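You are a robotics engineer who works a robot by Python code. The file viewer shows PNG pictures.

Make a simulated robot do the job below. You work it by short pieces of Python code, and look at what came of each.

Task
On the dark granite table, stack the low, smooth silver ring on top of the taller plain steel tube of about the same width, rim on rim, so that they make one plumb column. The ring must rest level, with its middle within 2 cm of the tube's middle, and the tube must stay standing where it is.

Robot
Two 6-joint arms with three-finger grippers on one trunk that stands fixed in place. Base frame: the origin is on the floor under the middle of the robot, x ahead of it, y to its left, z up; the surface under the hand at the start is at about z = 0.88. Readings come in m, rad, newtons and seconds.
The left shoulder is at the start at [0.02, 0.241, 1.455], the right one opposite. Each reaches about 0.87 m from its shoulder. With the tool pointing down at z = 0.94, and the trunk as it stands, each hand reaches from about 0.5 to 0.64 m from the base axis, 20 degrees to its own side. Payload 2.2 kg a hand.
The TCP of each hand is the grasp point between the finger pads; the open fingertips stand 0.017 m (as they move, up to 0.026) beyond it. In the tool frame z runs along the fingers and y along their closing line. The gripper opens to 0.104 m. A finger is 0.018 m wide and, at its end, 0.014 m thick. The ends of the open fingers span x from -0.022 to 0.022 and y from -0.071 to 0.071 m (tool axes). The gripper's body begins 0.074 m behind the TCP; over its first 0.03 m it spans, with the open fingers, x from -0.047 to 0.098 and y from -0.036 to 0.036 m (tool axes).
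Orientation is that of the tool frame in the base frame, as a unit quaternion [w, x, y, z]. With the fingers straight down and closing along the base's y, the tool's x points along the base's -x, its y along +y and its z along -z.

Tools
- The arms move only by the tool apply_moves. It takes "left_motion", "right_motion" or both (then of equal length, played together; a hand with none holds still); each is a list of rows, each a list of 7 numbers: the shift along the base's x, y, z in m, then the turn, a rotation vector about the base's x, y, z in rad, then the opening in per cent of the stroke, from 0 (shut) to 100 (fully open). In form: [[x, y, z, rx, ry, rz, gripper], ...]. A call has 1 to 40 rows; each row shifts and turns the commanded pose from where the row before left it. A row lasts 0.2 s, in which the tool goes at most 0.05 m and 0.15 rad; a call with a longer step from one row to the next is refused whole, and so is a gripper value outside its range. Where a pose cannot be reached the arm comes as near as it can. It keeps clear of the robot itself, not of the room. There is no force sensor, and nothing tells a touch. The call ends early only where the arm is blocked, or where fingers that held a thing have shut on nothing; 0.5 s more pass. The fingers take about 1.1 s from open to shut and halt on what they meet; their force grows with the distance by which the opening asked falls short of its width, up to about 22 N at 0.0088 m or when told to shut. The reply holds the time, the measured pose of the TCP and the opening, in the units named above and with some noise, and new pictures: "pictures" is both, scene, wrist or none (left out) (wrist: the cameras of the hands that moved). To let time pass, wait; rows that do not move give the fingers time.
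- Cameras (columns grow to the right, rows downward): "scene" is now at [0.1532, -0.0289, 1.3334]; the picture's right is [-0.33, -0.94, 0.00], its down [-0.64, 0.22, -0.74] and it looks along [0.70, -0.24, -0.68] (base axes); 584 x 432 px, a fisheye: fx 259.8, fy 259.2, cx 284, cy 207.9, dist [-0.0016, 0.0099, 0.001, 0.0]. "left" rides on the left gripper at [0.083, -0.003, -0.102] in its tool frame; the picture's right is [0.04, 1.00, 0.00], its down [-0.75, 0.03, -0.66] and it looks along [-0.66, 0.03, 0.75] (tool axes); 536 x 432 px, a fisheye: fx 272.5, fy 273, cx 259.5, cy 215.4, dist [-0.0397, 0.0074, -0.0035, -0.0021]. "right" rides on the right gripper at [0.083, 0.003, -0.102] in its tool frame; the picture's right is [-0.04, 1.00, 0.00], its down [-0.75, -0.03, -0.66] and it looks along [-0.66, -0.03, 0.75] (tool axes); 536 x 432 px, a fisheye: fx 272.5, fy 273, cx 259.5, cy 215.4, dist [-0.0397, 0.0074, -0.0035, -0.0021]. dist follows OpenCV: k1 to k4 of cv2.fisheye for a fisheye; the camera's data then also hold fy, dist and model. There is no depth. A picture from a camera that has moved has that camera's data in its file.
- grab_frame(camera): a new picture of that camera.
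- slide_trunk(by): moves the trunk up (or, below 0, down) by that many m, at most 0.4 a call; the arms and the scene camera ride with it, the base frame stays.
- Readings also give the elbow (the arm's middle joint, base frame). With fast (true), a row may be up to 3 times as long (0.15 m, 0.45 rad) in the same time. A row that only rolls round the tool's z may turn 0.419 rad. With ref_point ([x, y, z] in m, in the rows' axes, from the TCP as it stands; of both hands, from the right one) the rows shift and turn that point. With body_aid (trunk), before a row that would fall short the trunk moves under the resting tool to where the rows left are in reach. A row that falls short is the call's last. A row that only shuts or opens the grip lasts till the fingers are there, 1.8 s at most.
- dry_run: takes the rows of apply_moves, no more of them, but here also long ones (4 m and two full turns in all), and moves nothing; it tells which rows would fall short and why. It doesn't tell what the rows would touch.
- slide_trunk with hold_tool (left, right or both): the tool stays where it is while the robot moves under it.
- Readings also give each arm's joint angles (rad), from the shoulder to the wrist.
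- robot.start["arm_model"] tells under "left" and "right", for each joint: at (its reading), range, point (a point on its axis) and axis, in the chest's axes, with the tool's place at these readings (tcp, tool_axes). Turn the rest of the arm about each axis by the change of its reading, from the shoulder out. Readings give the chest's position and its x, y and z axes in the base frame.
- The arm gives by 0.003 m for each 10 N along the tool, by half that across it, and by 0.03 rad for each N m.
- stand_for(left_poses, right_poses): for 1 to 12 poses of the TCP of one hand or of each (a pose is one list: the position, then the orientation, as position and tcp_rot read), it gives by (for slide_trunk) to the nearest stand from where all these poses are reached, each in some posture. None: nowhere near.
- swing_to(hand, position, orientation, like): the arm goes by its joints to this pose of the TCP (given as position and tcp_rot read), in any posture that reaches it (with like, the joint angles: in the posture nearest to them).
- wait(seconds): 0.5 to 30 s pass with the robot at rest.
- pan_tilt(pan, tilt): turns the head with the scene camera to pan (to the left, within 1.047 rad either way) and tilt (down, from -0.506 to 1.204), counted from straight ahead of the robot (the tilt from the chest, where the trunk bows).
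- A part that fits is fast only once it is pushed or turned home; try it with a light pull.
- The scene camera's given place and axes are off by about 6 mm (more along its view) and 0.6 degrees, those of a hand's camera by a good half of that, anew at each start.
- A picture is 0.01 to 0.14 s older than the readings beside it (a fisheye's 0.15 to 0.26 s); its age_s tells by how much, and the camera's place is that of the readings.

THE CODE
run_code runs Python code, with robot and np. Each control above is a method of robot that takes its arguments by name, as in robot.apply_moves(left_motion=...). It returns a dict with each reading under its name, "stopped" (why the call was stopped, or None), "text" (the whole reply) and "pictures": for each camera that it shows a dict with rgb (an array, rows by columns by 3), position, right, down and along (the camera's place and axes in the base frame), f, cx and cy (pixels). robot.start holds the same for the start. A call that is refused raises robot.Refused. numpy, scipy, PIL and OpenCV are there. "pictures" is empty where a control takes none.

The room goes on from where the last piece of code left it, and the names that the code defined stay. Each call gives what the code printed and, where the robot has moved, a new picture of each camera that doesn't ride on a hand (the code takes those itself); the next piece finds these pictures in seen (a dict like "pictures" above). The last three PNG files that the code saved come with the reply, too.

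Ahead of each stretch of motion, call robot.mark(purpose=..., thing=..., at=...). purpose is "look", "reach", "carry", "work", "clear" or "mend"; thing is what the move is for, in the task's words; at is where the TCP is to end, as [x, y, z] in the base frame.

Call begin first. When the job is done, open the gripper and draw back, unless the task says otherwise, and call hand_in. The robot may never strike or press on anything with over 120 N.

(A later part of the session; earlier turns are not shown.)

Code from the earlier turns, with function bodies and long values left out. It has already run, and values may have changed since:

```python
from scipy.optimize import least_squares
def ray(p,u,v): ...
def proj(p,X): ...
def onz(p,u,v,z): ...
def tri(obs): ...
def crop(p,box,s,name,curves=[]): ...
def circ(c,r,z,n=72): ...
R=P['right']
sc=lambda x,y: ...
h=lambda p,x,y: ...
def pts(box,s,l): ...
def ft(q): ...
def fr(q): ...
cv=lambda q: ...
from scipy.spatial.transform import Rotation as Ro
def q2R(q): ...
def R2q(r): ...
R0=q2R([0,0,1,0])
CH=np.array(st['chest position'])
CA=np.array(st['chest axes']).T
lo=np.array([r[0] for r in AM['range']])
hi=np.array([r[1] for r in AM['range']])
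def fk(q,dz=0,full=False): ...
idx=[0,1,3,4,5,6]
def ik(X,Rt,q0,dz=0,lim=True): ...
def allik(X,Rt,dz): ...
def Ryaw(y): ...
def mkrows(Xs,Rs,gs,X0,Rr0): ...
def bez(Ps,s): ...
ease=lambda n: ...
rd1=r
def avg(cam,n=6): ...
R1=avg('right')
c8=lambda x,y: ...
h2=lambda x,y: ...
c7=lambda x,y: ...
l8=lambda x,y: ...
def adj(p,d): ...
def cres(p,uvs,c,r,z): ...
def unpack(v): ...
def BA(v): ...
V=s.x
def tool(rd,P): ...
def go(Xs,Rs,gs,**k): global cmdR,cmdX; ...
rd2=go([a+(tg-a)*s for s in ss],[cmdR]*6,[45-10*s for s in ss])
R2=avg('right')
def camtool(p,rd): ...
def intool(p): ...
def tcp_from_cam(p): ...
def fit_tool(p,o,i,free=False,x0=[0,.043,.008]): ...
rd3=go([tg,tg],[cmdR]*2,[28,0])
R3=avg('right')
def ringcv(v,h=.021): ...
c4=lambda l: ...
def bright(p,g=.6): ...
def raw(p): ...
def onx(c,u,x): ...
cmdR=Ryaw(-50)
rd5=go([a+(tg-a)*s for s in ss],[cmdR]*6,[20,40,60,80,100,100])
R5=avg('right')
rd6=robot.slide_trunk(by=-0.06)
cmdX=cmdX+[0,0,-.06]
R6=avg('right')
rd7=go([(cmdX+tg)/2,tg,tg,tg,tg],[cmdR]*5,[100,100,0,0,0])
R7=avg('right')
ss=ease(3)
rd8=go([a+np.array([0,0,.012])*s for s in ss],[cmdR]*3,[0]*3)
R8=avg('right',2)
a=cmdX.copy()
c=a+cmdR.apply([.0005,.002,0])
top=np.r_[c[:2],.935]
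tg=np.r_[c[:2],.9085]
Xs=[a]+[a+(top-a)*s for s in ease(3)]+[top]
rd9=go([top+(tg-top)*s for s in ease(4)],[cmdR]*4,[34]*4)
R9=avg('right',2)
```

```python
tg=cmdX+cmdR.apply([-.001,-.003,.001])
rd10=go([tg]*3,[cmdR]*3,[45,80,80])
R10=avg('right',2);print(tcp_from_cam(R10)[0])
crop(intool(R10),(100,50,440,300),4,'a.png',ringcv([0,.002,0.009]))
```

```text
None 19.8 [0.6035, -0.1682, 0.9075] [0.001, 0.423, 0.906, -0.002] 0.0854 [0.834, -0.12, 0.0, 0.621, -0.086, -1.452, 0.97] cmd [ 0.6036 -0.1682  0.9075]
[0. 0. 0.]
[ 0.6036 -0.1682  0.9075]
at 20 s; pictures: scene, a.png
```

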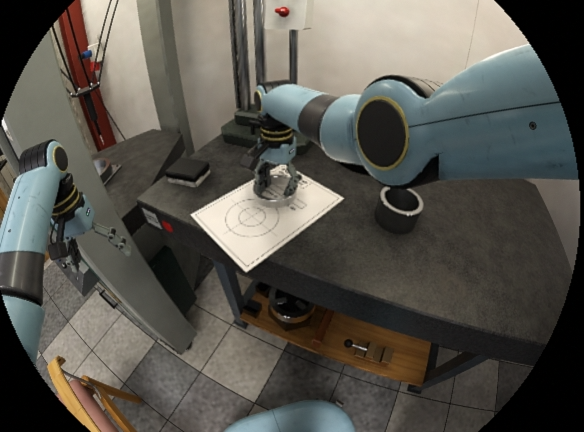

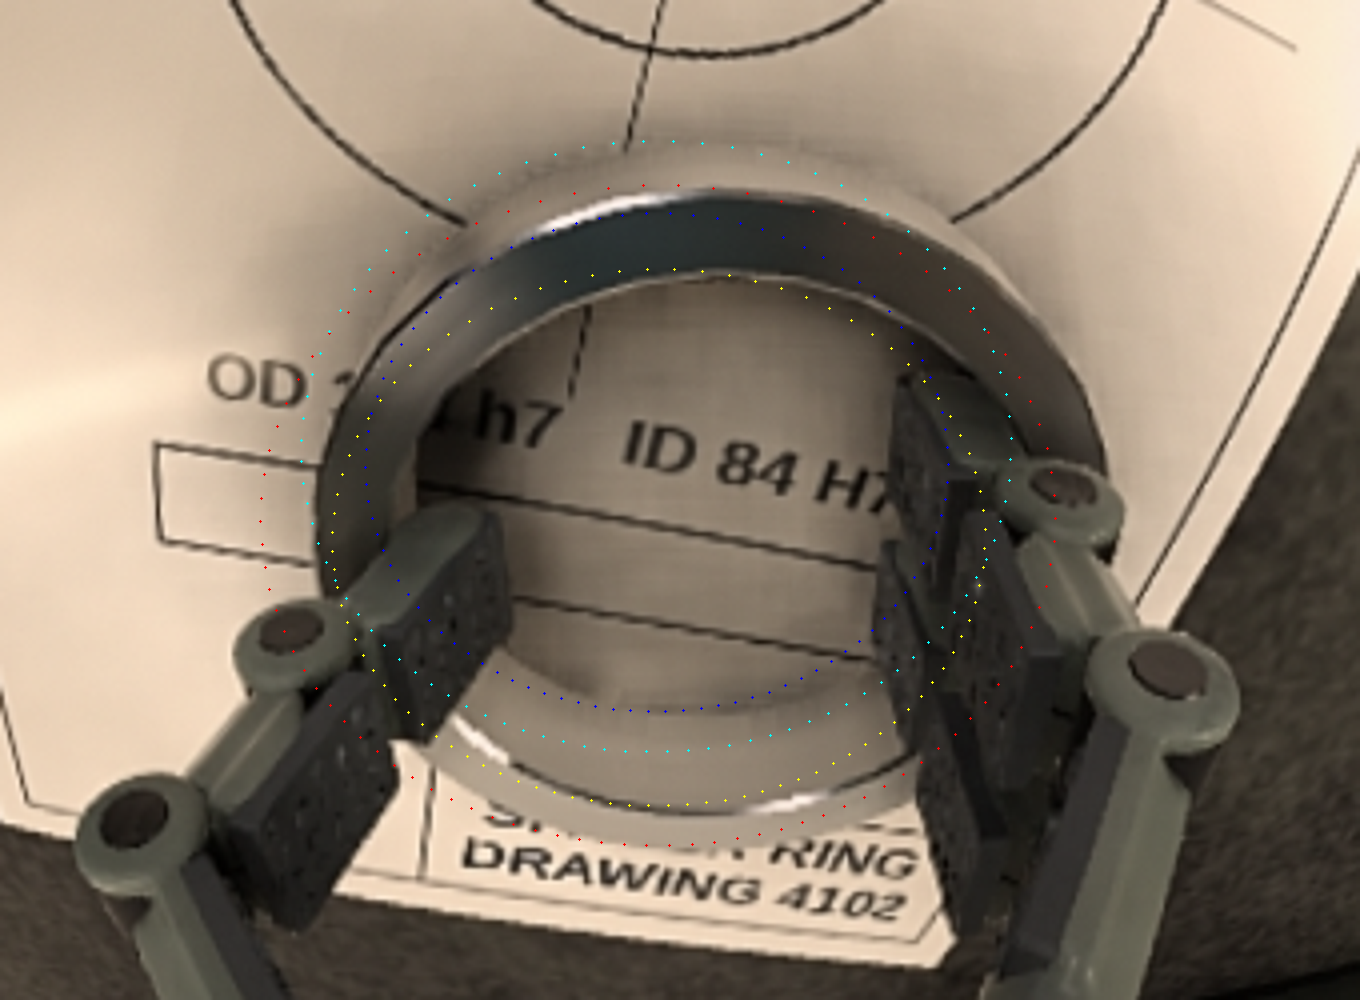

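```python
c=raw(R)
def dark(p,u,r=7):
    g=p['rgb'].astype(float);x0,y0=int(round(u[0])),int(round(u[1]))
    return u
K={'open':(pts((100,165),8,[(223,378),(198,752)]),pts((345,135),7,[(422,315),(478,638)])),
'R6 open':(pts((100,50),4,[(113,650),(100,838)]),pts((100,50),4,[(1217,519),(1252,703)])),
'R7 outer':(pts((100,50),4,[(122,647),(107,832)]),pts((100,50),4,[(1208,515),(1244,700)])),
'R8 outer':(pts((100,50),4,[(141,636),(120,823)]),pts((100,50),4,[(1187,508),(1228,693)])),
'47':(pts((130,50),4,[(202,585),(130,772)]),pts((130,50),4,[(868,466),(962,645)])),
'R9 36':(pts((100,50),4,[(365,579),(282,767)]),pts((100,50),4,[(942,463),(1047,637)])),
'R3 pinch':(c4([(224,573),(122,758)]),c4([(679,461),(798,632)])),
'shut':(pts((185,120),7,[(248,510),(45,825)]),pts((185,120),7,[(833,318),(1070,603)])),
'R10 inner':(pts((100,50),4,[(292,631),(135,820)]),pts((100,50),4,[(1063,487),(1166,668)]))}
for k,(t,f) in K.items():
    a=[onx(c,u,.0105)[1:] for u in t];b=[onx(c,u,.0235)[1:] for u in f]
    an=lambda a,s:np.degrees(np.arctan2(s*(a[0][0]-a[1][0]),a[0][1]-a[1][1]))
    pr=lambda a,s:np.degrees(np.arctan2(s*(a[1][0]-.0006)-.025,a[1][1]+.074))
    print(k,'thumb',a,round(pr(a,-1),1),round(an(a,-1),1),'finger',b,round(pr(b,1),1),round(an(b,1),1))
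R10b=avg('right',4)
crop(bright(intool(R10b)),(100,50,440,300),4,'a.png',ringcv([-.0005,.0095,0.008]))
```

```text
open thumb [array([-0.0623, -0.0128]), array([-0.0526, -0.0414])] 40.9 18.7 finger [array([ 0.0637, -0.0126]), array([ 0.0539, -0.0414])] 40.9 18.8
R6 open thumb [array([-0.062, -0.013]), array([-0.0524, -0.0416])] 40.9 18.5 finger [array([ 0.0632, -0.0124]), array([ 0.0539, -0.0412])] 40.7 18.0
R7 outer thumb [array([-0.0609, -0.0125]), array([-0.0519, -0.0408])] 39.6 17.7 finger [array([ 0.0624, -0.0117]), array([ 0.0532, -0.0407])] 39.7 17.5
R8 outer thumb [array([-0.059 , -0.0106]), array([-0.0508, -0.0396])] 37.5 15.8 finger [array([ 0.0602, -0.0104]), array([ 0.0519, -0.0397])] 37.5 15.8
47 thumb [array([-0.0375, -0.0025]), array([-0.0382, -0.0327])] 18.5 -1.4 finger [array([ 0.0386, -0.0022]), array([ 0.0395, -0.0327])] 18.7 -1.8
R9 36 thumb [array([-0.0323, -0.0018]), array([-0.0349, -0.032 ])] 14.1 -5.0 finger [array([ 0.0334, -0.0016]), array([ 0.0365, -0.0315])] 14.4 -5.9
R3 pinch thumb [array([-0.0252, -0.0012]), array([-0.031 , -0.0309])] 8.7 -11.0 finger [array([ 0.0264, -0.0012]), array([ 0.032 , -0.0306])] 8.4 -10.8
shut thumb [array([-0.0183, -0.0014]), array([-0.0266, -0.0301])] 2.9 -16.1 finger [array([ 0.0194, -0.0012]), array([ 0.0279, -0.0295])] 3.0 -16.8
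R10 inner thumb [array([-0.0391, -0.011 ]), array([-0.0492, -0.0392])] 35.4 -19.6 finger [array([ 0.0462, -0.0065]), array([ 0.0468, -0.0362])] 29.3 -1.2
[0. 0. 0.]
at 20 s; pictures: a.png
```

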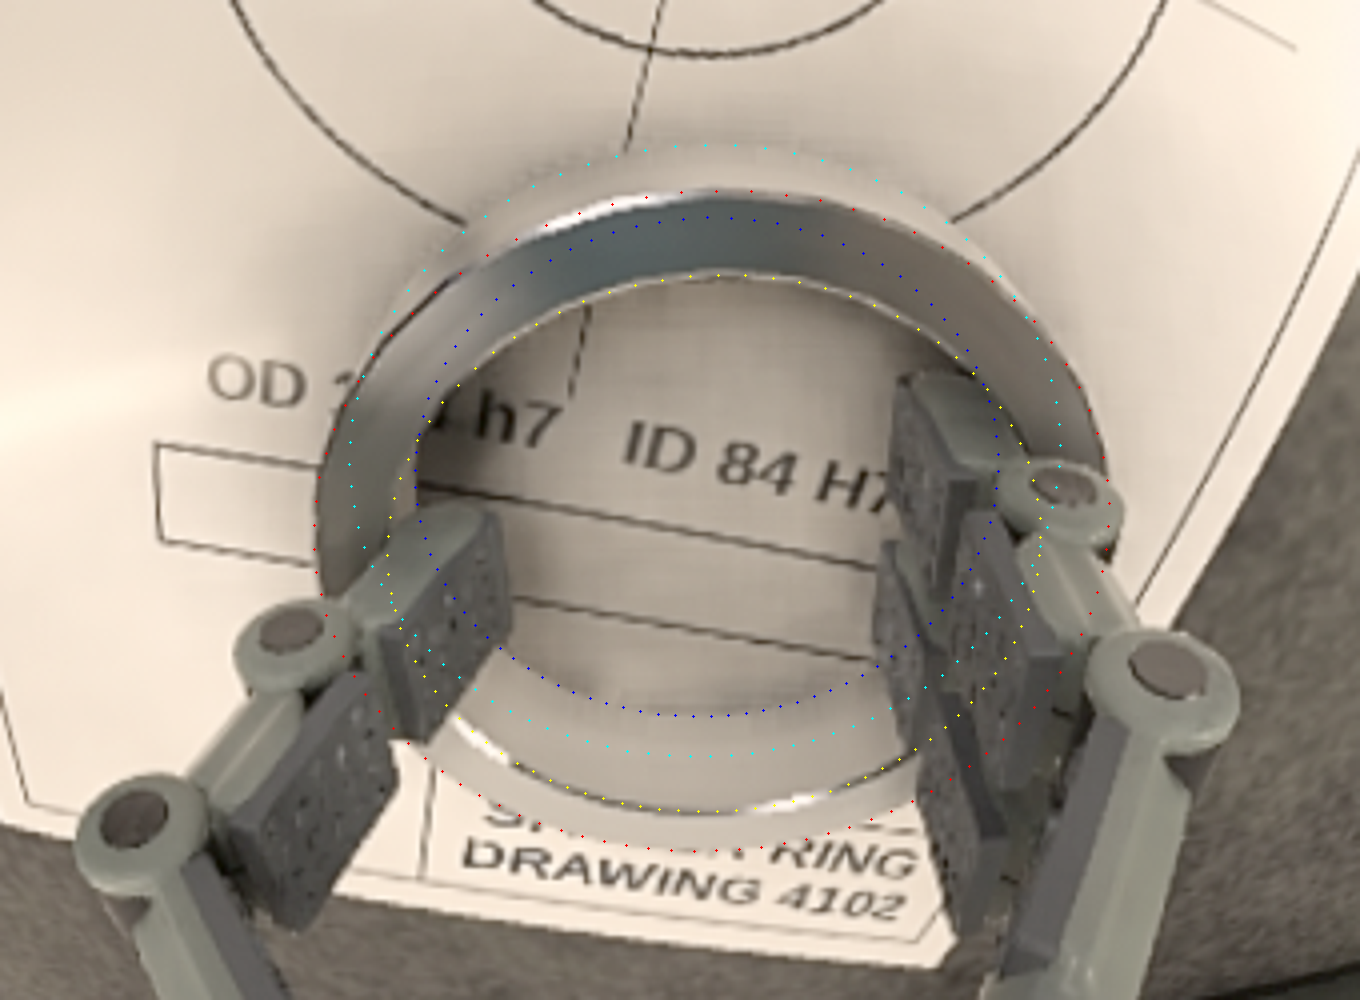

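```python
rd11=go([cmdX],[cmdR],[61])
R11=avg('right',3);print(tcp_from_cam(R11)[0])
crop(bright(intool(R11)),(100,50,440,300),4,'a.png',ringcv([-.0005,.007,0.008]))
```

```text
None 21.1 [0.6036, -0.168, 0.9077] [0.001, 0.423, 0.906, -0.003] 0.0642 [0.843, -0.122, 0.0, 0.607, -0.087, -1.45, 0.974] cmd [ 0.6036 -0.1682  0.9075]
[0. 0. 0.]
[ 0.6034 -0.1672  0.9092]
at 21 s; pictures: scene, a.png
```

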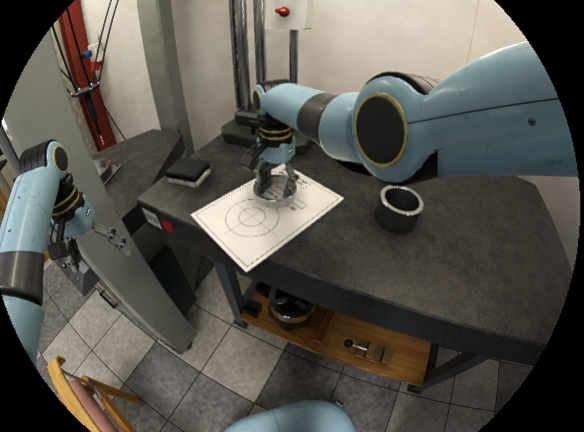

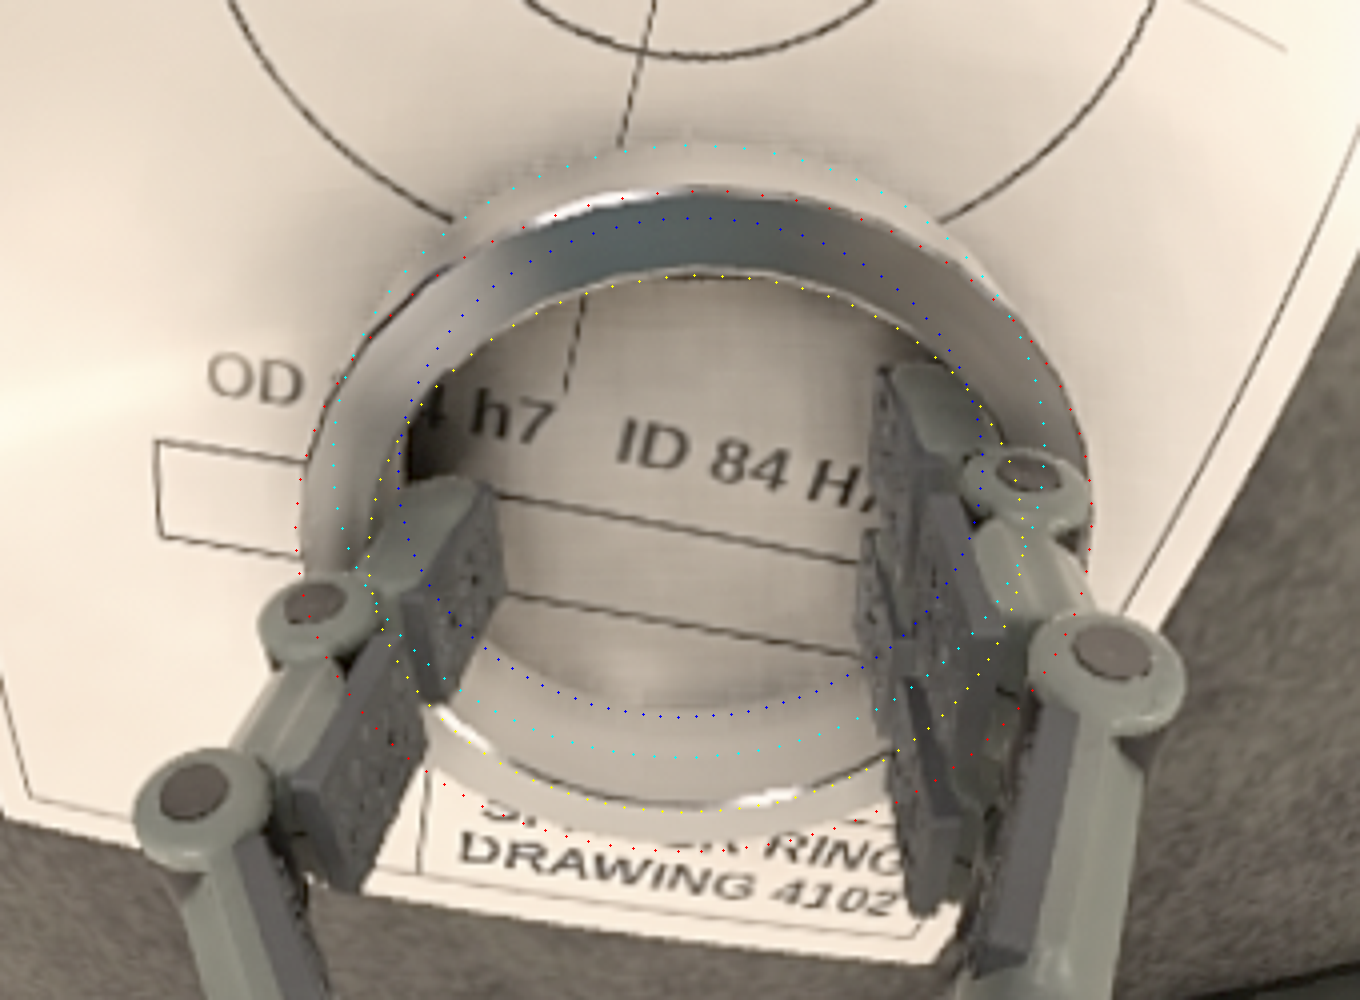

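```python
a=cmdX.copy()
rd12=go([a+np.array([0,0,.008])*s for s in ease(3)],[cmdR]*3,[61]*3)
R12=avg('right',2);print(tcp_from_cam(R12)[0])
crop(bright(intool(R12)),(100,50,440,300),4,'a.png',ringcv([.0005,.007,0.009]))
```

```text
None 22.1 [0.6031, -0.1673, 0.916] [0.0, 0.421, 0.907, -0.003] 0.0629 [0.833, -0.122, 0.0, 0.648, -0.089, -1.482, 0.97] cmd [ 0.6036 -0.1682  0.9155]
[0. 0. 0.]
[ 0.6034 -0.1682  0.9152]
at 22 s; pictures: scene, a.png
```

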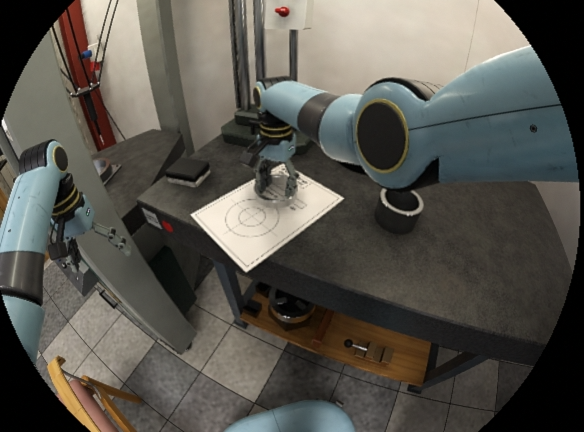

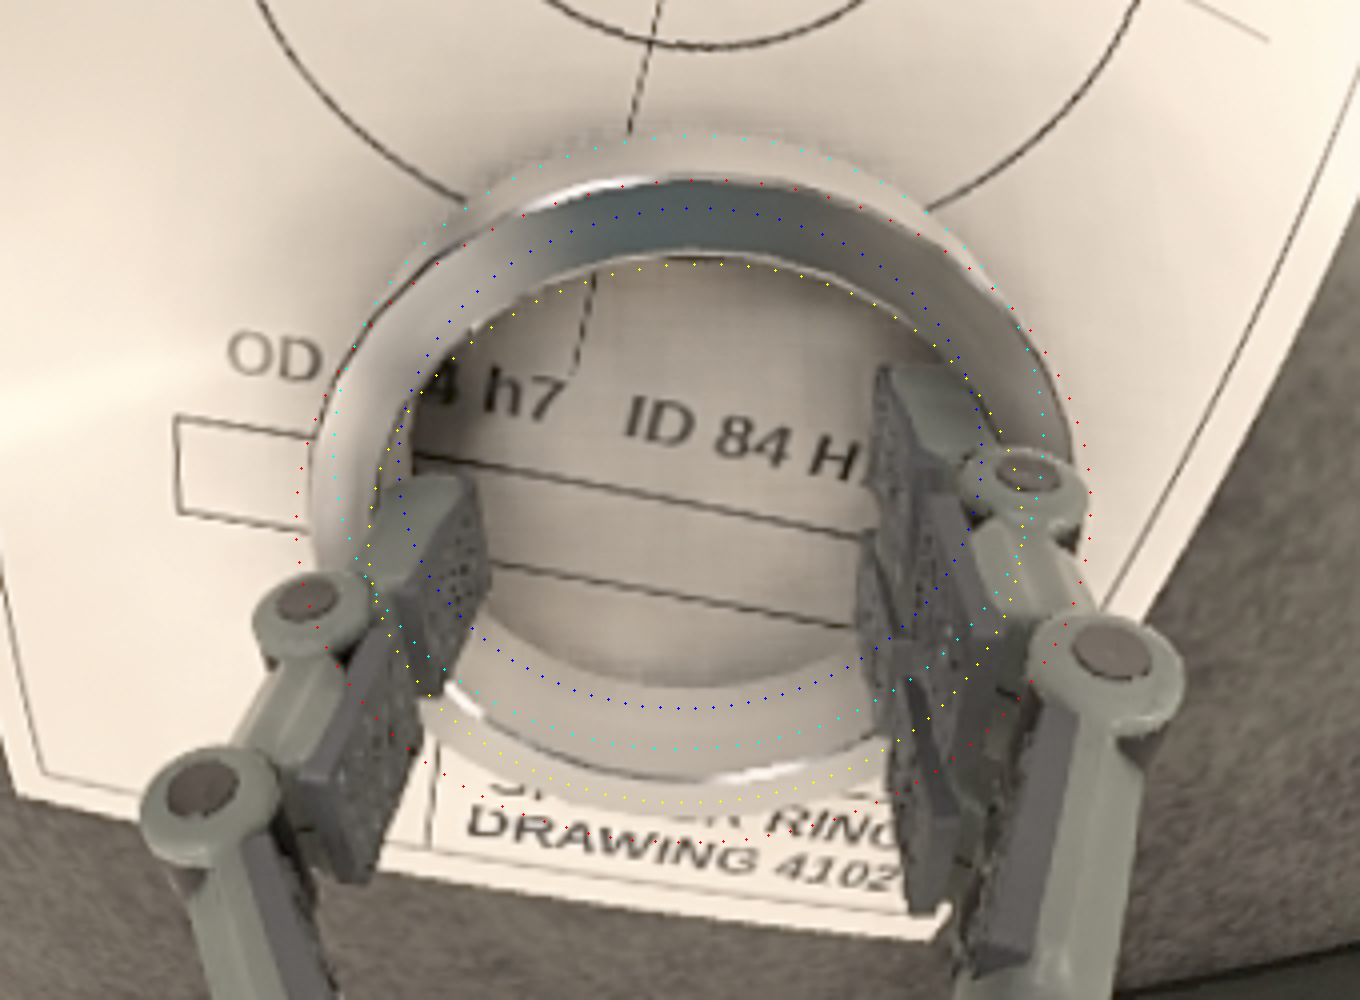

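```python
LOG=[('1 hover',rd1,[.5671,-.1936,.965],R1),('2 down',rd2,[.568,-.1924,.9052],R2),('3 pinch',rd3,[.5709,-.1932,.9042],R3),('5 hover',rd5,[.6031,-.166,.9635],R5),('6 down',rd6,[.6031,-.166,.9035],R6),('7 outer',rd7,[.604,-.1671,.899],R7),('8 lift',rd8,[.604,-.1671,.911],R8),('9 in',rd9,[.6052,-.1655,.9085],R9),('10 spread',rd10,[.6036,-.1682,.9075],R10),('11 ease',rd11,[.6036,-.1682,.9075],R11),('12 lift',rd12,[.6036,-.1682,.9155],R12)]
from scipy import ndimage as ndi
def fkr(rd):
    X,Rt=fk(rd['right_joint angles']);A=np.array(rd['chest axes']).T;return np.array(rd['chest position'])+A@CA.T@(X-CH)
zP=.8785
gx,gy=np.meshgrid(np.arange(.45,.76,.001),np.arange(-.33,0,.001));W3=np.stack([gx.ravel(),gy.ravel(),np.full(gx.size,zP)],1)
def hp(p,s=1.2):
    g=np.log(p['rgb'].astype(float).mean(2)+20);return ndi.gaussian_filter(g,s)-ndi.gaussian_filter(g,4*s)
def samp(I,uv): return ndi.map_coordinates(I,[uv[:,1],uv[:,0]],order=1,mode='nearest')
ref=R5;uvr=proj(ref,W3)
for n,rd,cm,p in LOG:
    uv=proj(p,W3);dd=np.hypot(W3[:,0]-.605,W3[:,1]+.165)
    ok=lambda uv:(uv[:,1]>6)&(uv[:,0]>60)&(uv[:,0]<480)&((uv[:,1]<140)|((uv[:,1]>283)&(uv[:,1]<320)&(uv[:,0]>210)&(uv[:,0]<320))|((uv[:,0]<165)&(uv[:,1]<172)))
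    okr=(uvr[:,1]>6)&(uvr[:,0]>60)&(uvr[:,0]<480)&((uvr[:,1]<150)|((uvr[:,0]>170)&(uvr[:,0]<355)&(uvr[:,1]<280)))
    m=ok(uv)&okr&(dd>.066);Wm=W3[m];d=np.zeros(6)
    for s_ in [3,1.2]:
        a=samp(hp(ref,s_*(1 if 'hover' in n else .7)),uvr[m]);I=hp(p,s_)
        sol=least_squares(lambda d:samp(I,proj(adj(p,d*1e-3),Wm))-a,d,diff_step=None,loss='soft_l1',f_scale=.03);d=sol.x
    x,rr=tcp_from_cam(adj(p,d*1e-3))
    print(n,'fk-cmd',np.round((fkr(rd)-cm)*1000,1),'vision-cmd',np.round((x-cm)*1000,1),np.round((rr*Ryaw(-50).inv()).as_rotvec()*1000,1),round(np.std(sol.fun)/np.std(a),2))
for k,(t,f) in {'R11':(pts((100,50),4,[(315,604),(191,793)]),pts((100,50),4,[(1028,473),(1112,652)])),'R12':(pts((100,50),4,[(306,600),(200,788)]),pts((100,50),4,[(1028,473),(1112,652)]))}.items():
    a=[onx(c,u,.0105)[1:] for u in t];b=[onx(c,u,.0235)[1:] for u in f]
    print(k,'thumb',a,round(pr(a,-1),1),round(an(a,-1),1),'finger',b,round(pr(b,1),1),round(an(b,1),1))
```

```text
1 hover fk-cmd [0.1 0.7 0.1] vision-cmd [ 0.2 -0.6 -0.2] [0.2 2.5 1.8] 0.26
2 down fk-cmd [-2.6  1.1 -0.1] vision-cmd [-2.5  1.1  1. ] [-1.2 -3.6  2.8] 0.35
3 pinch fk-cmd [-1.8  1.8  1.5] vision-cmd [-1.7  0.8  1.7] [ 0.2 -0.5  3.6] 0.43
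5 hover fk-cmd [-1.2  2.6  0.2] vision-cmd [-1.2  1.1  0.1] [-6.2 -4.8  1.5] 0.0
6 down fk-cmd [-0.2  0.5  0.4] vision-cmd [-0.9  0.2 -1.2] [-4.7 -4.2  2.1] 0.61
7 outer fk-cmd [-0.7 -0.1 -1.3] vision-cmd [-0.7 -0.2 -0.2] [-5.4 -5.3  1.7] 0.63
8 lift fk-cmd [-0.1  0.6 -1.8] vision-cmd [-0.4  0.4 -1.7] [-3.1 -3.6  2.8] 0.55
9 in fk-cmd [-1.1  0.8 -1.1] vision-cmd [-0.5  0.2  0. ] [-1.2 -3.9  3.1] 0.51
10 spread fk-cmd [0.2 0.2 0.9] vision-cmd [-0.7 -0.1 -0.9] [-1.5 -2.8  3.7] 0.6
11 ease fk-cmd [-0.9  1.5  1.7] vision-cmd [-0.2  1.1  0.8] [-5.   1.1  4.1] 0.57
12 lift fk-cmd [0.2 0.8 0.4] vision-cmd [-0.7  0.2 -0.8] [-4.9  2.6  4.4] 0.49
R11 thumb [array([-0.0375, -0.0062]), array([-0.0439, -0.0355])] 26.9 -12.4 finger [array([ 0.0429, -0.0037]), array([ 0.0422, -0.0338])] 22.4 1.4
R12 thumb [array([-0.0388, -0.0053]), array([-0.0431, -0.0349])] 25.6 -8.3 finger [array([ 0.0429, -0.0037]), array([ 0.0422, -0.0338])] 22.4 1.4
at 22 s; pictures: none, as the robot has not moved
```

```python
def BA2(v):
    w=V.copy();w[:6]=v[:6];w[6:12]=0;w[12:]=v[6:];return BA(w)
s=least_squares(BA2,np.r_[V[:6],V[12:]],x_scale=1e-3,loss='soft_l1',max_nfev=15);V2=np.r_[s.x[:6],np.zeros(6),s.x[6:]]
D,zt,O,Q=unpack(V2);print(D['s'],zt,O);T=np.r_[O['t'],zt]
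RC=np.array([.6082,-.1630,.8785]);TC=np.array([T[0],T[1],T[4]])
Rz=lambda a:Ro.from_euler('z',a,degrees=True);Rx=lambda a:Ro.from_euler('x',a,degrees=True)
def gripframe(ph0,hh=.005):
    Rg=Rx(ph0)*R0;return np.array([0,.0518,hh])-Rg.apply([0,.0055,.0236]),Rg
Xg,Rg=gripframe(-9);print(Xg)
def pose(C,yaw,th,lift=0,Xg=Xg,Rg=Rg):
    e=np.array([0,-.0515,0]);return C+[0,0,lift]+Rz(yaw).apply(e+Rx(th).apply(Xg-e)),Rz(yaw)*Rx(th)*Rg
def margin(q): 
    m=np.minimum(q-lo,hi-q)[idx];m[2]=q[3]-.3;return m.min()
qs=np.array(rd12['right_joint angles'])
for name,C,cases,dzs in [('ring',RC,[(0,.035),(0,0),(30,0),(58,0),(58,.01)],[-.06,-.09,-.12]),('tube',TC,[(58,.012),(30,0),(15,0),(0,0),(0,.04)],[-.06,-.04,-.02,0,.02])]:
    for dz in dzs:
        o=[]
        for yaw in [-45,-30,-15,0,15,30]:
            q=qs;ms=[]
            for th,lf in cases:
                X,Rr=pose(C,yaw,th,lf);q1,e=ik(X,Rr.as_matrix(),q,dz,False);ms.append(margin(q1) if e<1e-3 else -9)
                if e<1e-3:q=q1
            o.append((yaw,round(float(min(ms)),2),int(np.argmin(ms))))
        print(name,dz,o)
```

```text
[-0.0006  0.0056 -0.0078 -0.0006 -0.0013  0.0014] 0.8762285984961655 {'t': array([ 0.4362, -0.3947,  0.0497,  0.0395,  0.9363]), 'g': array([ 0.6009, -0.163 ,  0.0524,  0.0428,  0.8967])}
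[0.     0.0501 0.0292]
ring -0.06 [(-45, -9.0, 0), (-30, -9.0, 0), (-15, -9.0, 0), (0, -9.0, 1), (15, -9.0, 3), (30, -9.0, 3)]
ring -0.09 [(-45, -9.0, 0), (-30, -9.0, 0), (-15, -9.0, 0), (0, 0.13, 1), (15, -9.0, 3), (30, -9.0, 3)]
ring -0.12 [(-45, -9.0, 0), (-30, -9.0, 0), (-15, -9.0, 1), (0, 0.13, 0), (15, -9.0, 3), (30, -9.0, 3)]
tube -0.06 [(-45, -0.1, 4), (-30, -0.1, 4), (-15, -0.1, 4), (0, -0.08, 4), (15, -0.07, 0), (30, -0.24, 0)]
tube -0.04 [(-45, -0.05, 4), (-30, -0.05, 4), (-15, -0.04, 4), (0, -0.03, 4), (15, -0.05, 0), (30, -0.2, 0)]
tube -0.02 [(-45, 0.01, 4), (-30, 0.01, 4), (-15, 0.02, 4), (0, 0.03, 4), (15, -0.02, 0), (30, -0.16, 0)]
tube 0 [(-45, 0.07, 4), (-30, 0.07, 4), (-15, 0.07, 4), (0, 0.09, 4), (15, 0.0, 0), (30, -0.1, 0)]
tube 0.02 [(-45, 0.12, 4), (-30, 0.12, 4), (-15, 0.13, 4), (0, 0.15, 4), (15, 0.03, 0), (30, -0.02, 0)]
at 22 s; pictures: none, as the robot has not moved
```

```python
Xg,Rg=gripframe(-7,.0053);print(Xg)
Xh,Rh=pose(RC,0,0,.042,Xg,Rg);print(Xh)
a=cmdX.copy();ss=ease(11)
from scipy.spatial.transform import Slerp
sl=Slerp([0,1],Ro.concatenate([cmdR,Rh]))
sm=lambda t:0.5-0.5*np.cos(np.pi*np.clip(t,0,1))
Xs=[a];Rs=[cmdR];gs=[30];n=13
for k in range(1,n+1):
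    zf=sm(k/6);f=sm((k-2)/(n-2))
    Xs.append(np.r_[a[:2]+(Xh-a)[:2]*sm((k-3)/(n-3)),a[2]+(Xh[2]-a[2])*zf]);Rs.append(sl(f));gs.append(26)
q=qs
for x,r_ in zip(Xs,Rs):
    q,e=ik(x,r_.as_matrix(),q,-.06,False);print(x,np.round(q,2),round(e,4))
for th in [0,10,20,30,40,52]:
    X,Rr=pose(RC,0,th,0,Xg,Rg);q,e=ik(X,Rr.as_matrix(),q,-.10,False);print(th,X,np.round(q,2),round(e,4),fk(q,-.1,True)[2][[3,5]].ravel())
print(robot.dry_run(right_motion=mkrows(Xs,Rs,gs,cmdX,cmdR))['text'],max(np.linalg.norm(r[3:6]) for r in mkrows(Xs,Rs,gs,cmdX,cmdR)))
```

```text
[0.     0.0492 0.0294]
[ 0.6082 -0.1138  0.9499]
[ 0.6036 -0.1682  0.9155] [ 0.83 -0.12  0.    0.64 -0.08 -1.48  0.97] 0.0
[ 0.6036 -0.1682  0.9178] [ 0.83 -0.12  0.    0.66 -0.08 -1.49  0.97] 0.0
[ 0.6036 -0.1682  0.9241] [ 0.82 -0.12  0.    0.69 -0.08 -1.51  0.97] 0.0
[ 0.6036 -0.1682  0.9327] [ 0.82 -0.12  0.    0.72 -0.09 -1.55  0.95] 0.0
[ 0.6037 -0.1668  0.9413] [ 0.82 -0.13  0.    0.75 -0.1  -1.58  0.9 ] 0.0
[ 0.604  -0.163   0.9476] [ 0.83 -0.14  0.    0.76 -0.11 -1.59  0.82] 0.0
[ 0.6045 -0.1569  0.9499] [ 0.84 -0.15  0.    0.74 -0.14 -1.59  0.73] 0.0
[ 0.6052 -0.1494  0.9499] [ 0.85 -0.17  0.    0.71 -0.16 -1.58  0.63] 0.0
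[ 0.6059 -0.141   0.9499] [ 0.87 -0.19  0.    0.67 -0.19 -1.57  0.52] 0.0
[ 0.6066 -0.1326  0.9499] [ 0.88 -0.21  0.    0.64 -0.22 -1.56  0.42] 0.0
[ 0.6072 -0.125   0.9499] [ 0.9  -0.22  0.    0.61 -0.24 -1.54  0.34] 0.0
[ 0.6078 -0.119   0.9499] [ 0.91 -0.24  0.    0.59 -0.26 -1.53  0.27] 0.0
[ 0.6081 -0.1151  0.9499] [ 0.91 -0.24  0.    0.57 -0.27 -1.52  0.23] 0.0
[ 0.6082 -0.1138  0.9499] [ 0.92 -0.25  0.    0.56 -0.27 -1.52  0.22] 0.0
0 [ 0.6082 -0.1138  0.9079] [ 0.92 -0.24  0.    0.55 -0.27 -1.51  0.22] 0.0 [ 0.3029 -0.1573  1.1759  0.6082 -0.0878  1.1185]
10 [ 0.6082 -0.1204  0.9249] [ 0.85 -0.18  0.    0.75 -0.07 -1.6   0.14] 0.0 [ 0.2938 -0.1777  1.1545  0.6082 -0.1314  1.1369]
20 [ 0.6082 -0.1299  0.9406] [ 0.82 -0.11  0.    0.85  0.15 -1.66  0.09] 0.0 [ 0.291  -0.203   1.1445  0.6082 -0.1776  1.1474]
30 [ 0.6082 -0.142   0.9543] [ 0.81 -0.03  0.    0.88  0.38 -1.68  0.07] 0.0 [ 0.2901 -0.2311  1.1403  0.6082 -0.2248  1.1497]
40 [ 0.6082 -0.1562  0.9658] [ 0.82  0.05  0.    0.86  0.62 -1.68  0.03] 0.0 [ 0.2902 -0.2593  1.141   0.6082 -0.2717  1.1438]
52 [ 0.6082 -0.1757  0.976 ] [ 0.84  0.14  0.    0.75  0.88 -1.66 -0.06] 0.0 [ 0.2928 -0.2896  1.1493  0.6082 -0.3256  1.1261]
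every row is in reach 0.12532678753698837
at 22 s; pictures: scene
```

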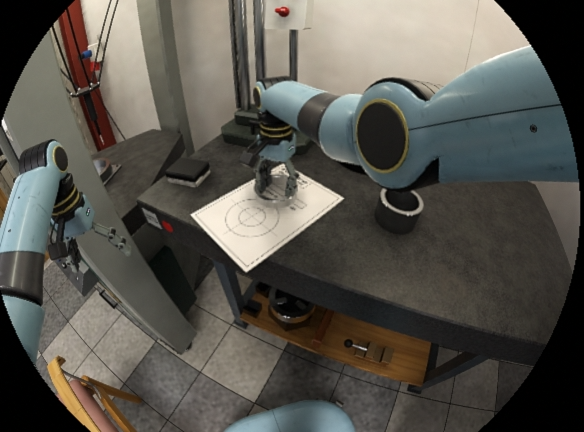

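```python
gs[0]=26
robot.mark(purpose='mend',thing='low smooth silver ring',at=[0.608,-0.114,0.908])
rd13=go(Xs,Rs,gs)
R13=avg('right',2);print(tcp_from_cam(R13)[0])
G=np.array([RC[0],RC[1],.0518,.0422,RC[2]+.0208,RC[2]])
crop(bright(R13,.8),(60,20,400,280),4,'a.png',cv(G))
```

```text
None 25.9 [0.6082, -0.1132, 0.9515] [0.001, 0.001, 0.998, -0.061] 0.027 [0.897, -0.25, 0.0, 0.602, -0.278, -1.531, 0.215] cmd [ 0.6082 -0.1138  0.9499]
[0. 0. 0.]
[ 0.6065 -0.1128  0.9496]
at 26 s; pictures: scene, a.png
```

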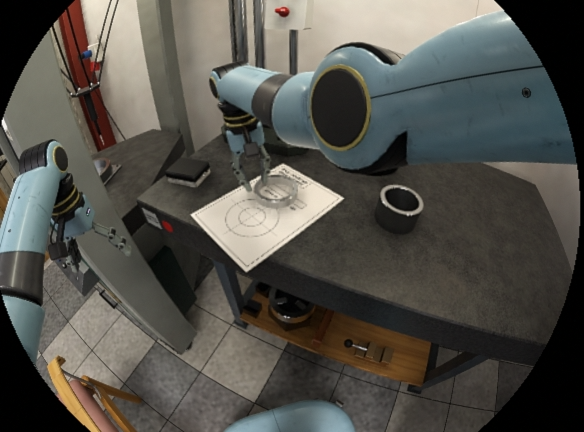

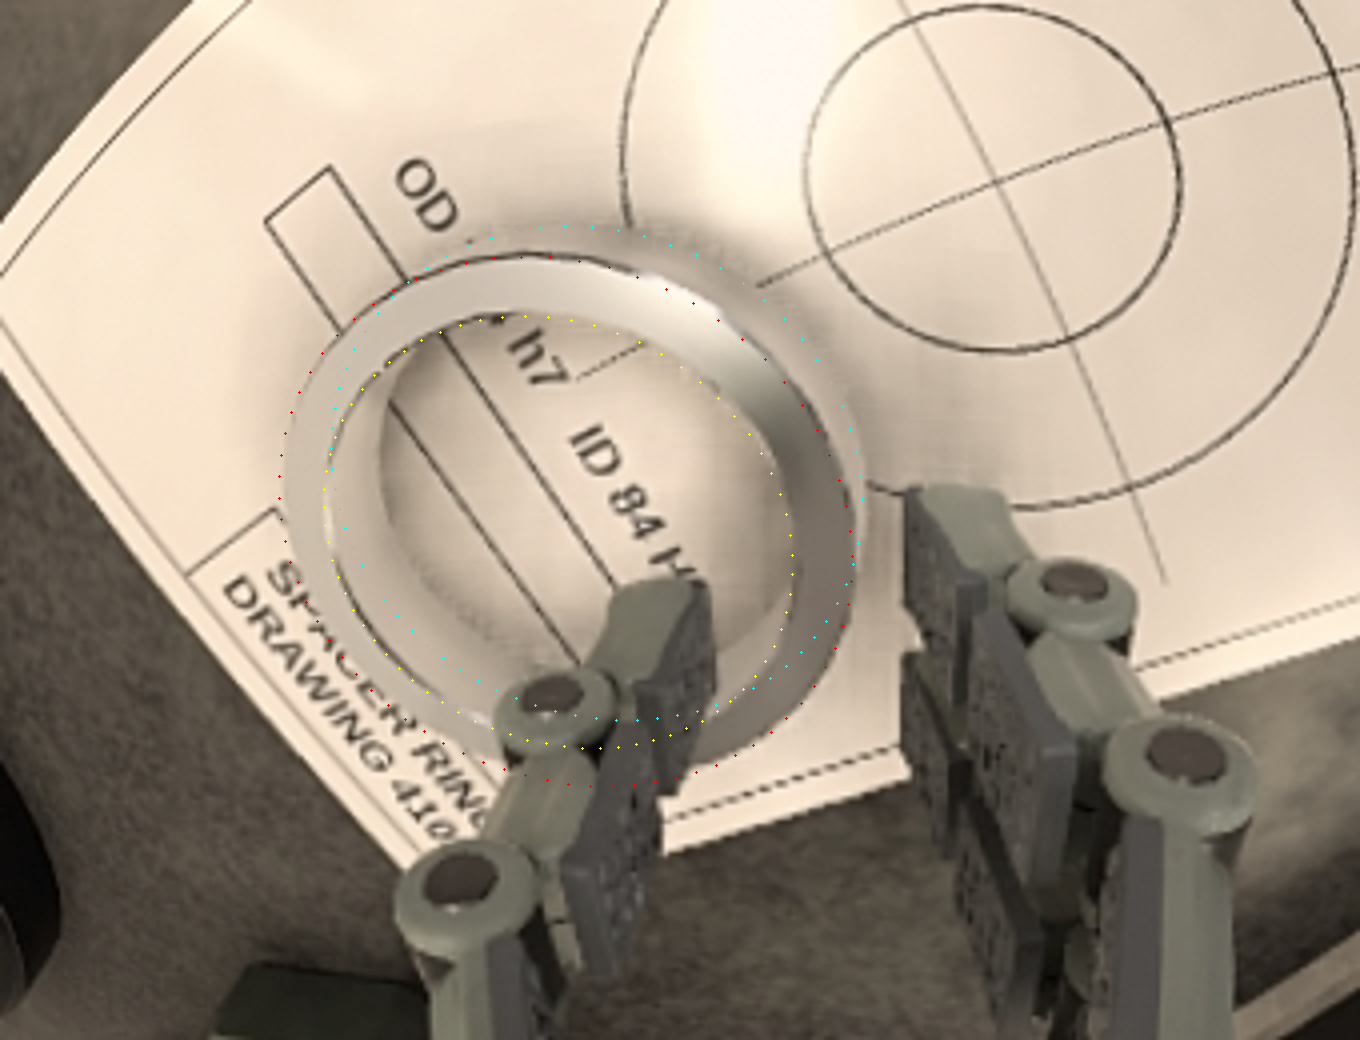

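```python
rd14=robot.slide_trunk(by=-0.04);print(rd14['stopped'],rd14['right_position'],rd14['left_position'])
cmdX=cmdX+[0,0,-.04]
R14=avg('right',2);print(tcp_from_cam(R14)[0],cmdX)
def ring_in_tool(X,Rr,C,n=np.array([0,0,1.])):
    top=Rr.inv().apply(C+.0208*n-X);nn=Rr.inv().apply(-n);return np.r_[top,nn[:2]/nn[2]]
v14=ring_in_tool(cmdX,cmdR,RC);print(v14)
crop(bright(intool(R14),.8),(40,50,380,330),4,'a.png',ringcv(v14))
```

```text
None [0.6078, -0.1121, 0.9106] [0.5008, 0.2412, 0.8888]
[0. 0. 0.]
[ 0.6077 -0.1134  0.911 ] [ 0.6082 -0.1138  0.9099]
[ 0.     -0.0476  0.0165 -0.      0.1228]
at 27 s; pictures: scene, a.png
```

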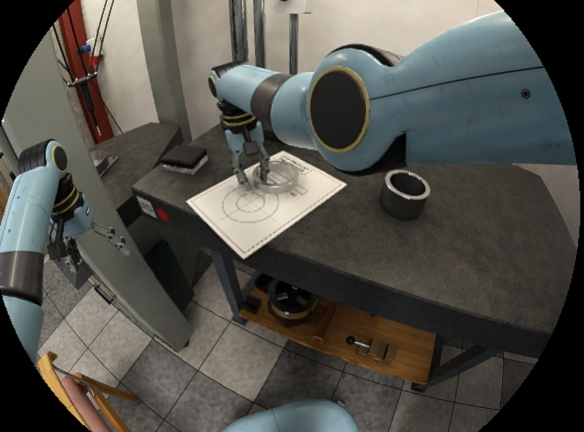

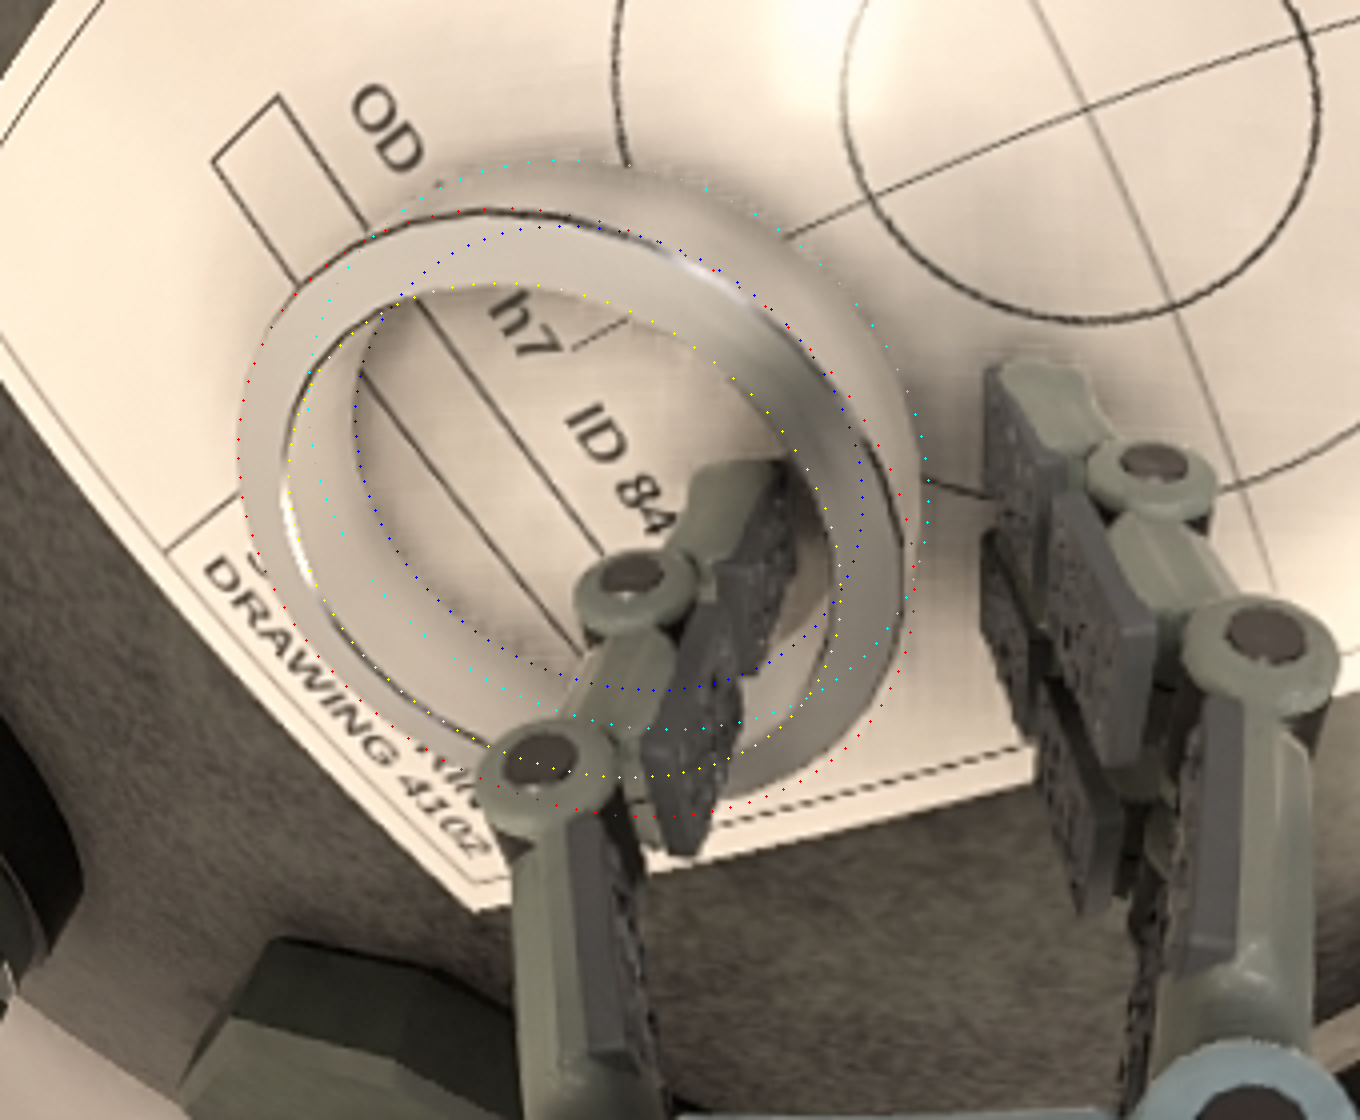

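```python
tg=cmdX+[0,-.0004,-.0028]
rd15=go([(cmdX+tg)/2,tg,tg,tg],[cmdR]*4,[18,0,0,0])
R15=avg('right',2);print(tcp_from_cam(R15)[0],cmdX)
v15=ring_in_tool(RC+Xg,cmdR,RC);print(v15)
crop(bright(intool(R15),.8),(40,50,380,330),4,'a.png',ringcv(v15))
```

```text
None 27.9 [0.6081, -0.1141, 0.9095] [0.002, 0.0, 0.998, -0.061] 0.0104 [0.895, -0.25, 0.0, 0.614, -0.278, -1.534, 0.211] cmd [ 0.6082 -0.1142  0.9071]
[0. 0. 0.]
[ 0.6063 -0.1138  0.9099] [ 0.6082 -0.1142  0.9071]
[ 0.     -0.0478  0.0145 -0.      0.1228]
at 28 s; pictures: scene, a.png
```

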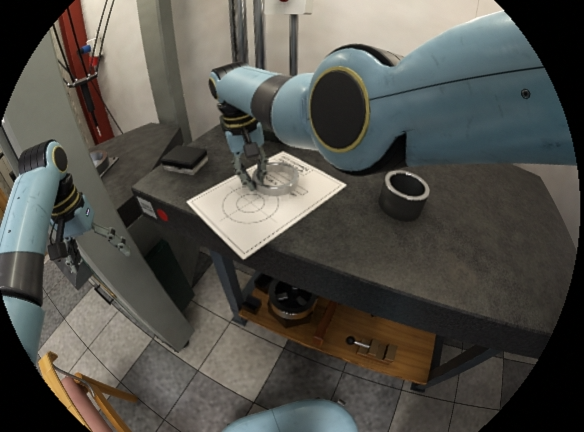

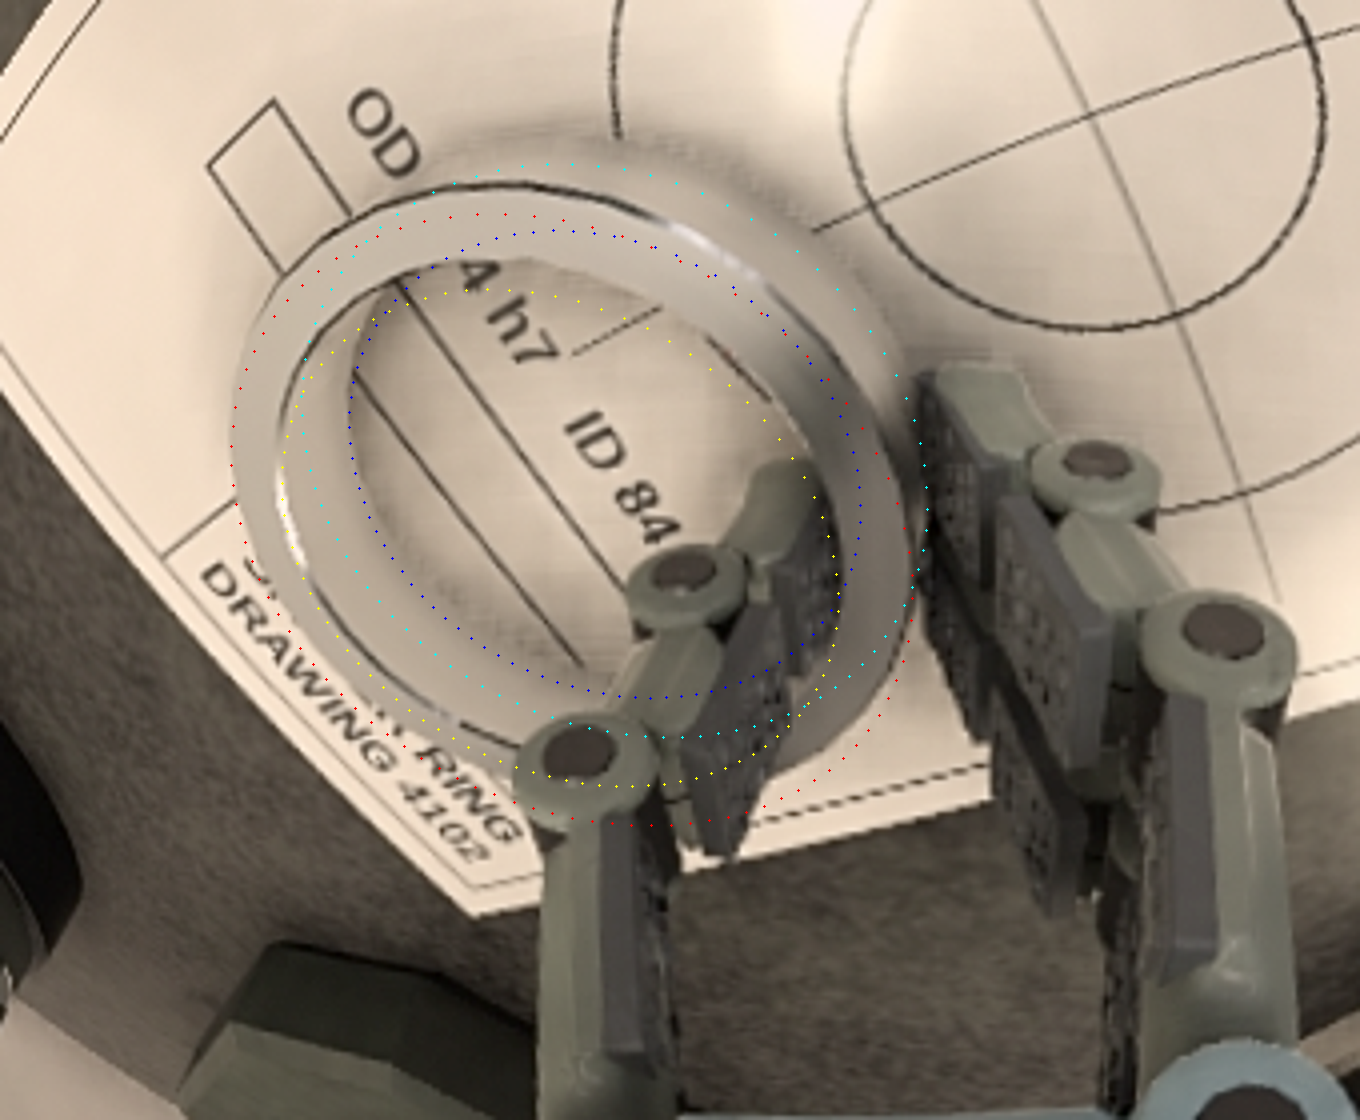

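```python
robot.mark(purpose='carry',thing='low smooth silver ring',at=[0.436,-0.346,0.969])
Xg=np.array([0,.0488,.0312])
ps=[pose(RC,0,20*s,0,Xg,Rg) for s in ease(5)]
rd16=go([p[0] for p in ps],[p[1] for p in ps],[0]*5)
R16=avg('right',1);print(tcp_from_cam(R16)[0],cmdX)
vg=ring_in_tool(RC+Xg,Rg,RC+[-.003,0,0]);print(vg)
crop(bright(intool(R15),.8),(40,50,380,330),3,'b.png',ringcv(vg))
crop(bright(intool(R16),.8),(40,50,380,330),4,'a.png',ringcv(vg))
```

```text
None 29.5 [0.607, -0.1306, 0.9438] [0.001, 0.001, 0.993, 0.115] 0.0104 [0.813, -0.11, 0.0, 0.894, 0.155, -1.676, 0.098] cmd [ 0.6082 -0.1309  0.9421]
[0. 0. 0.]
[ 0.6073 -0.1312  0.9441] [ 0.6082 -0.1309  0.9421]
[ 0.003  -0.0472  0.0163  0.      0.1228]
at 30 s; pictures: scene, b.png, a.png
```

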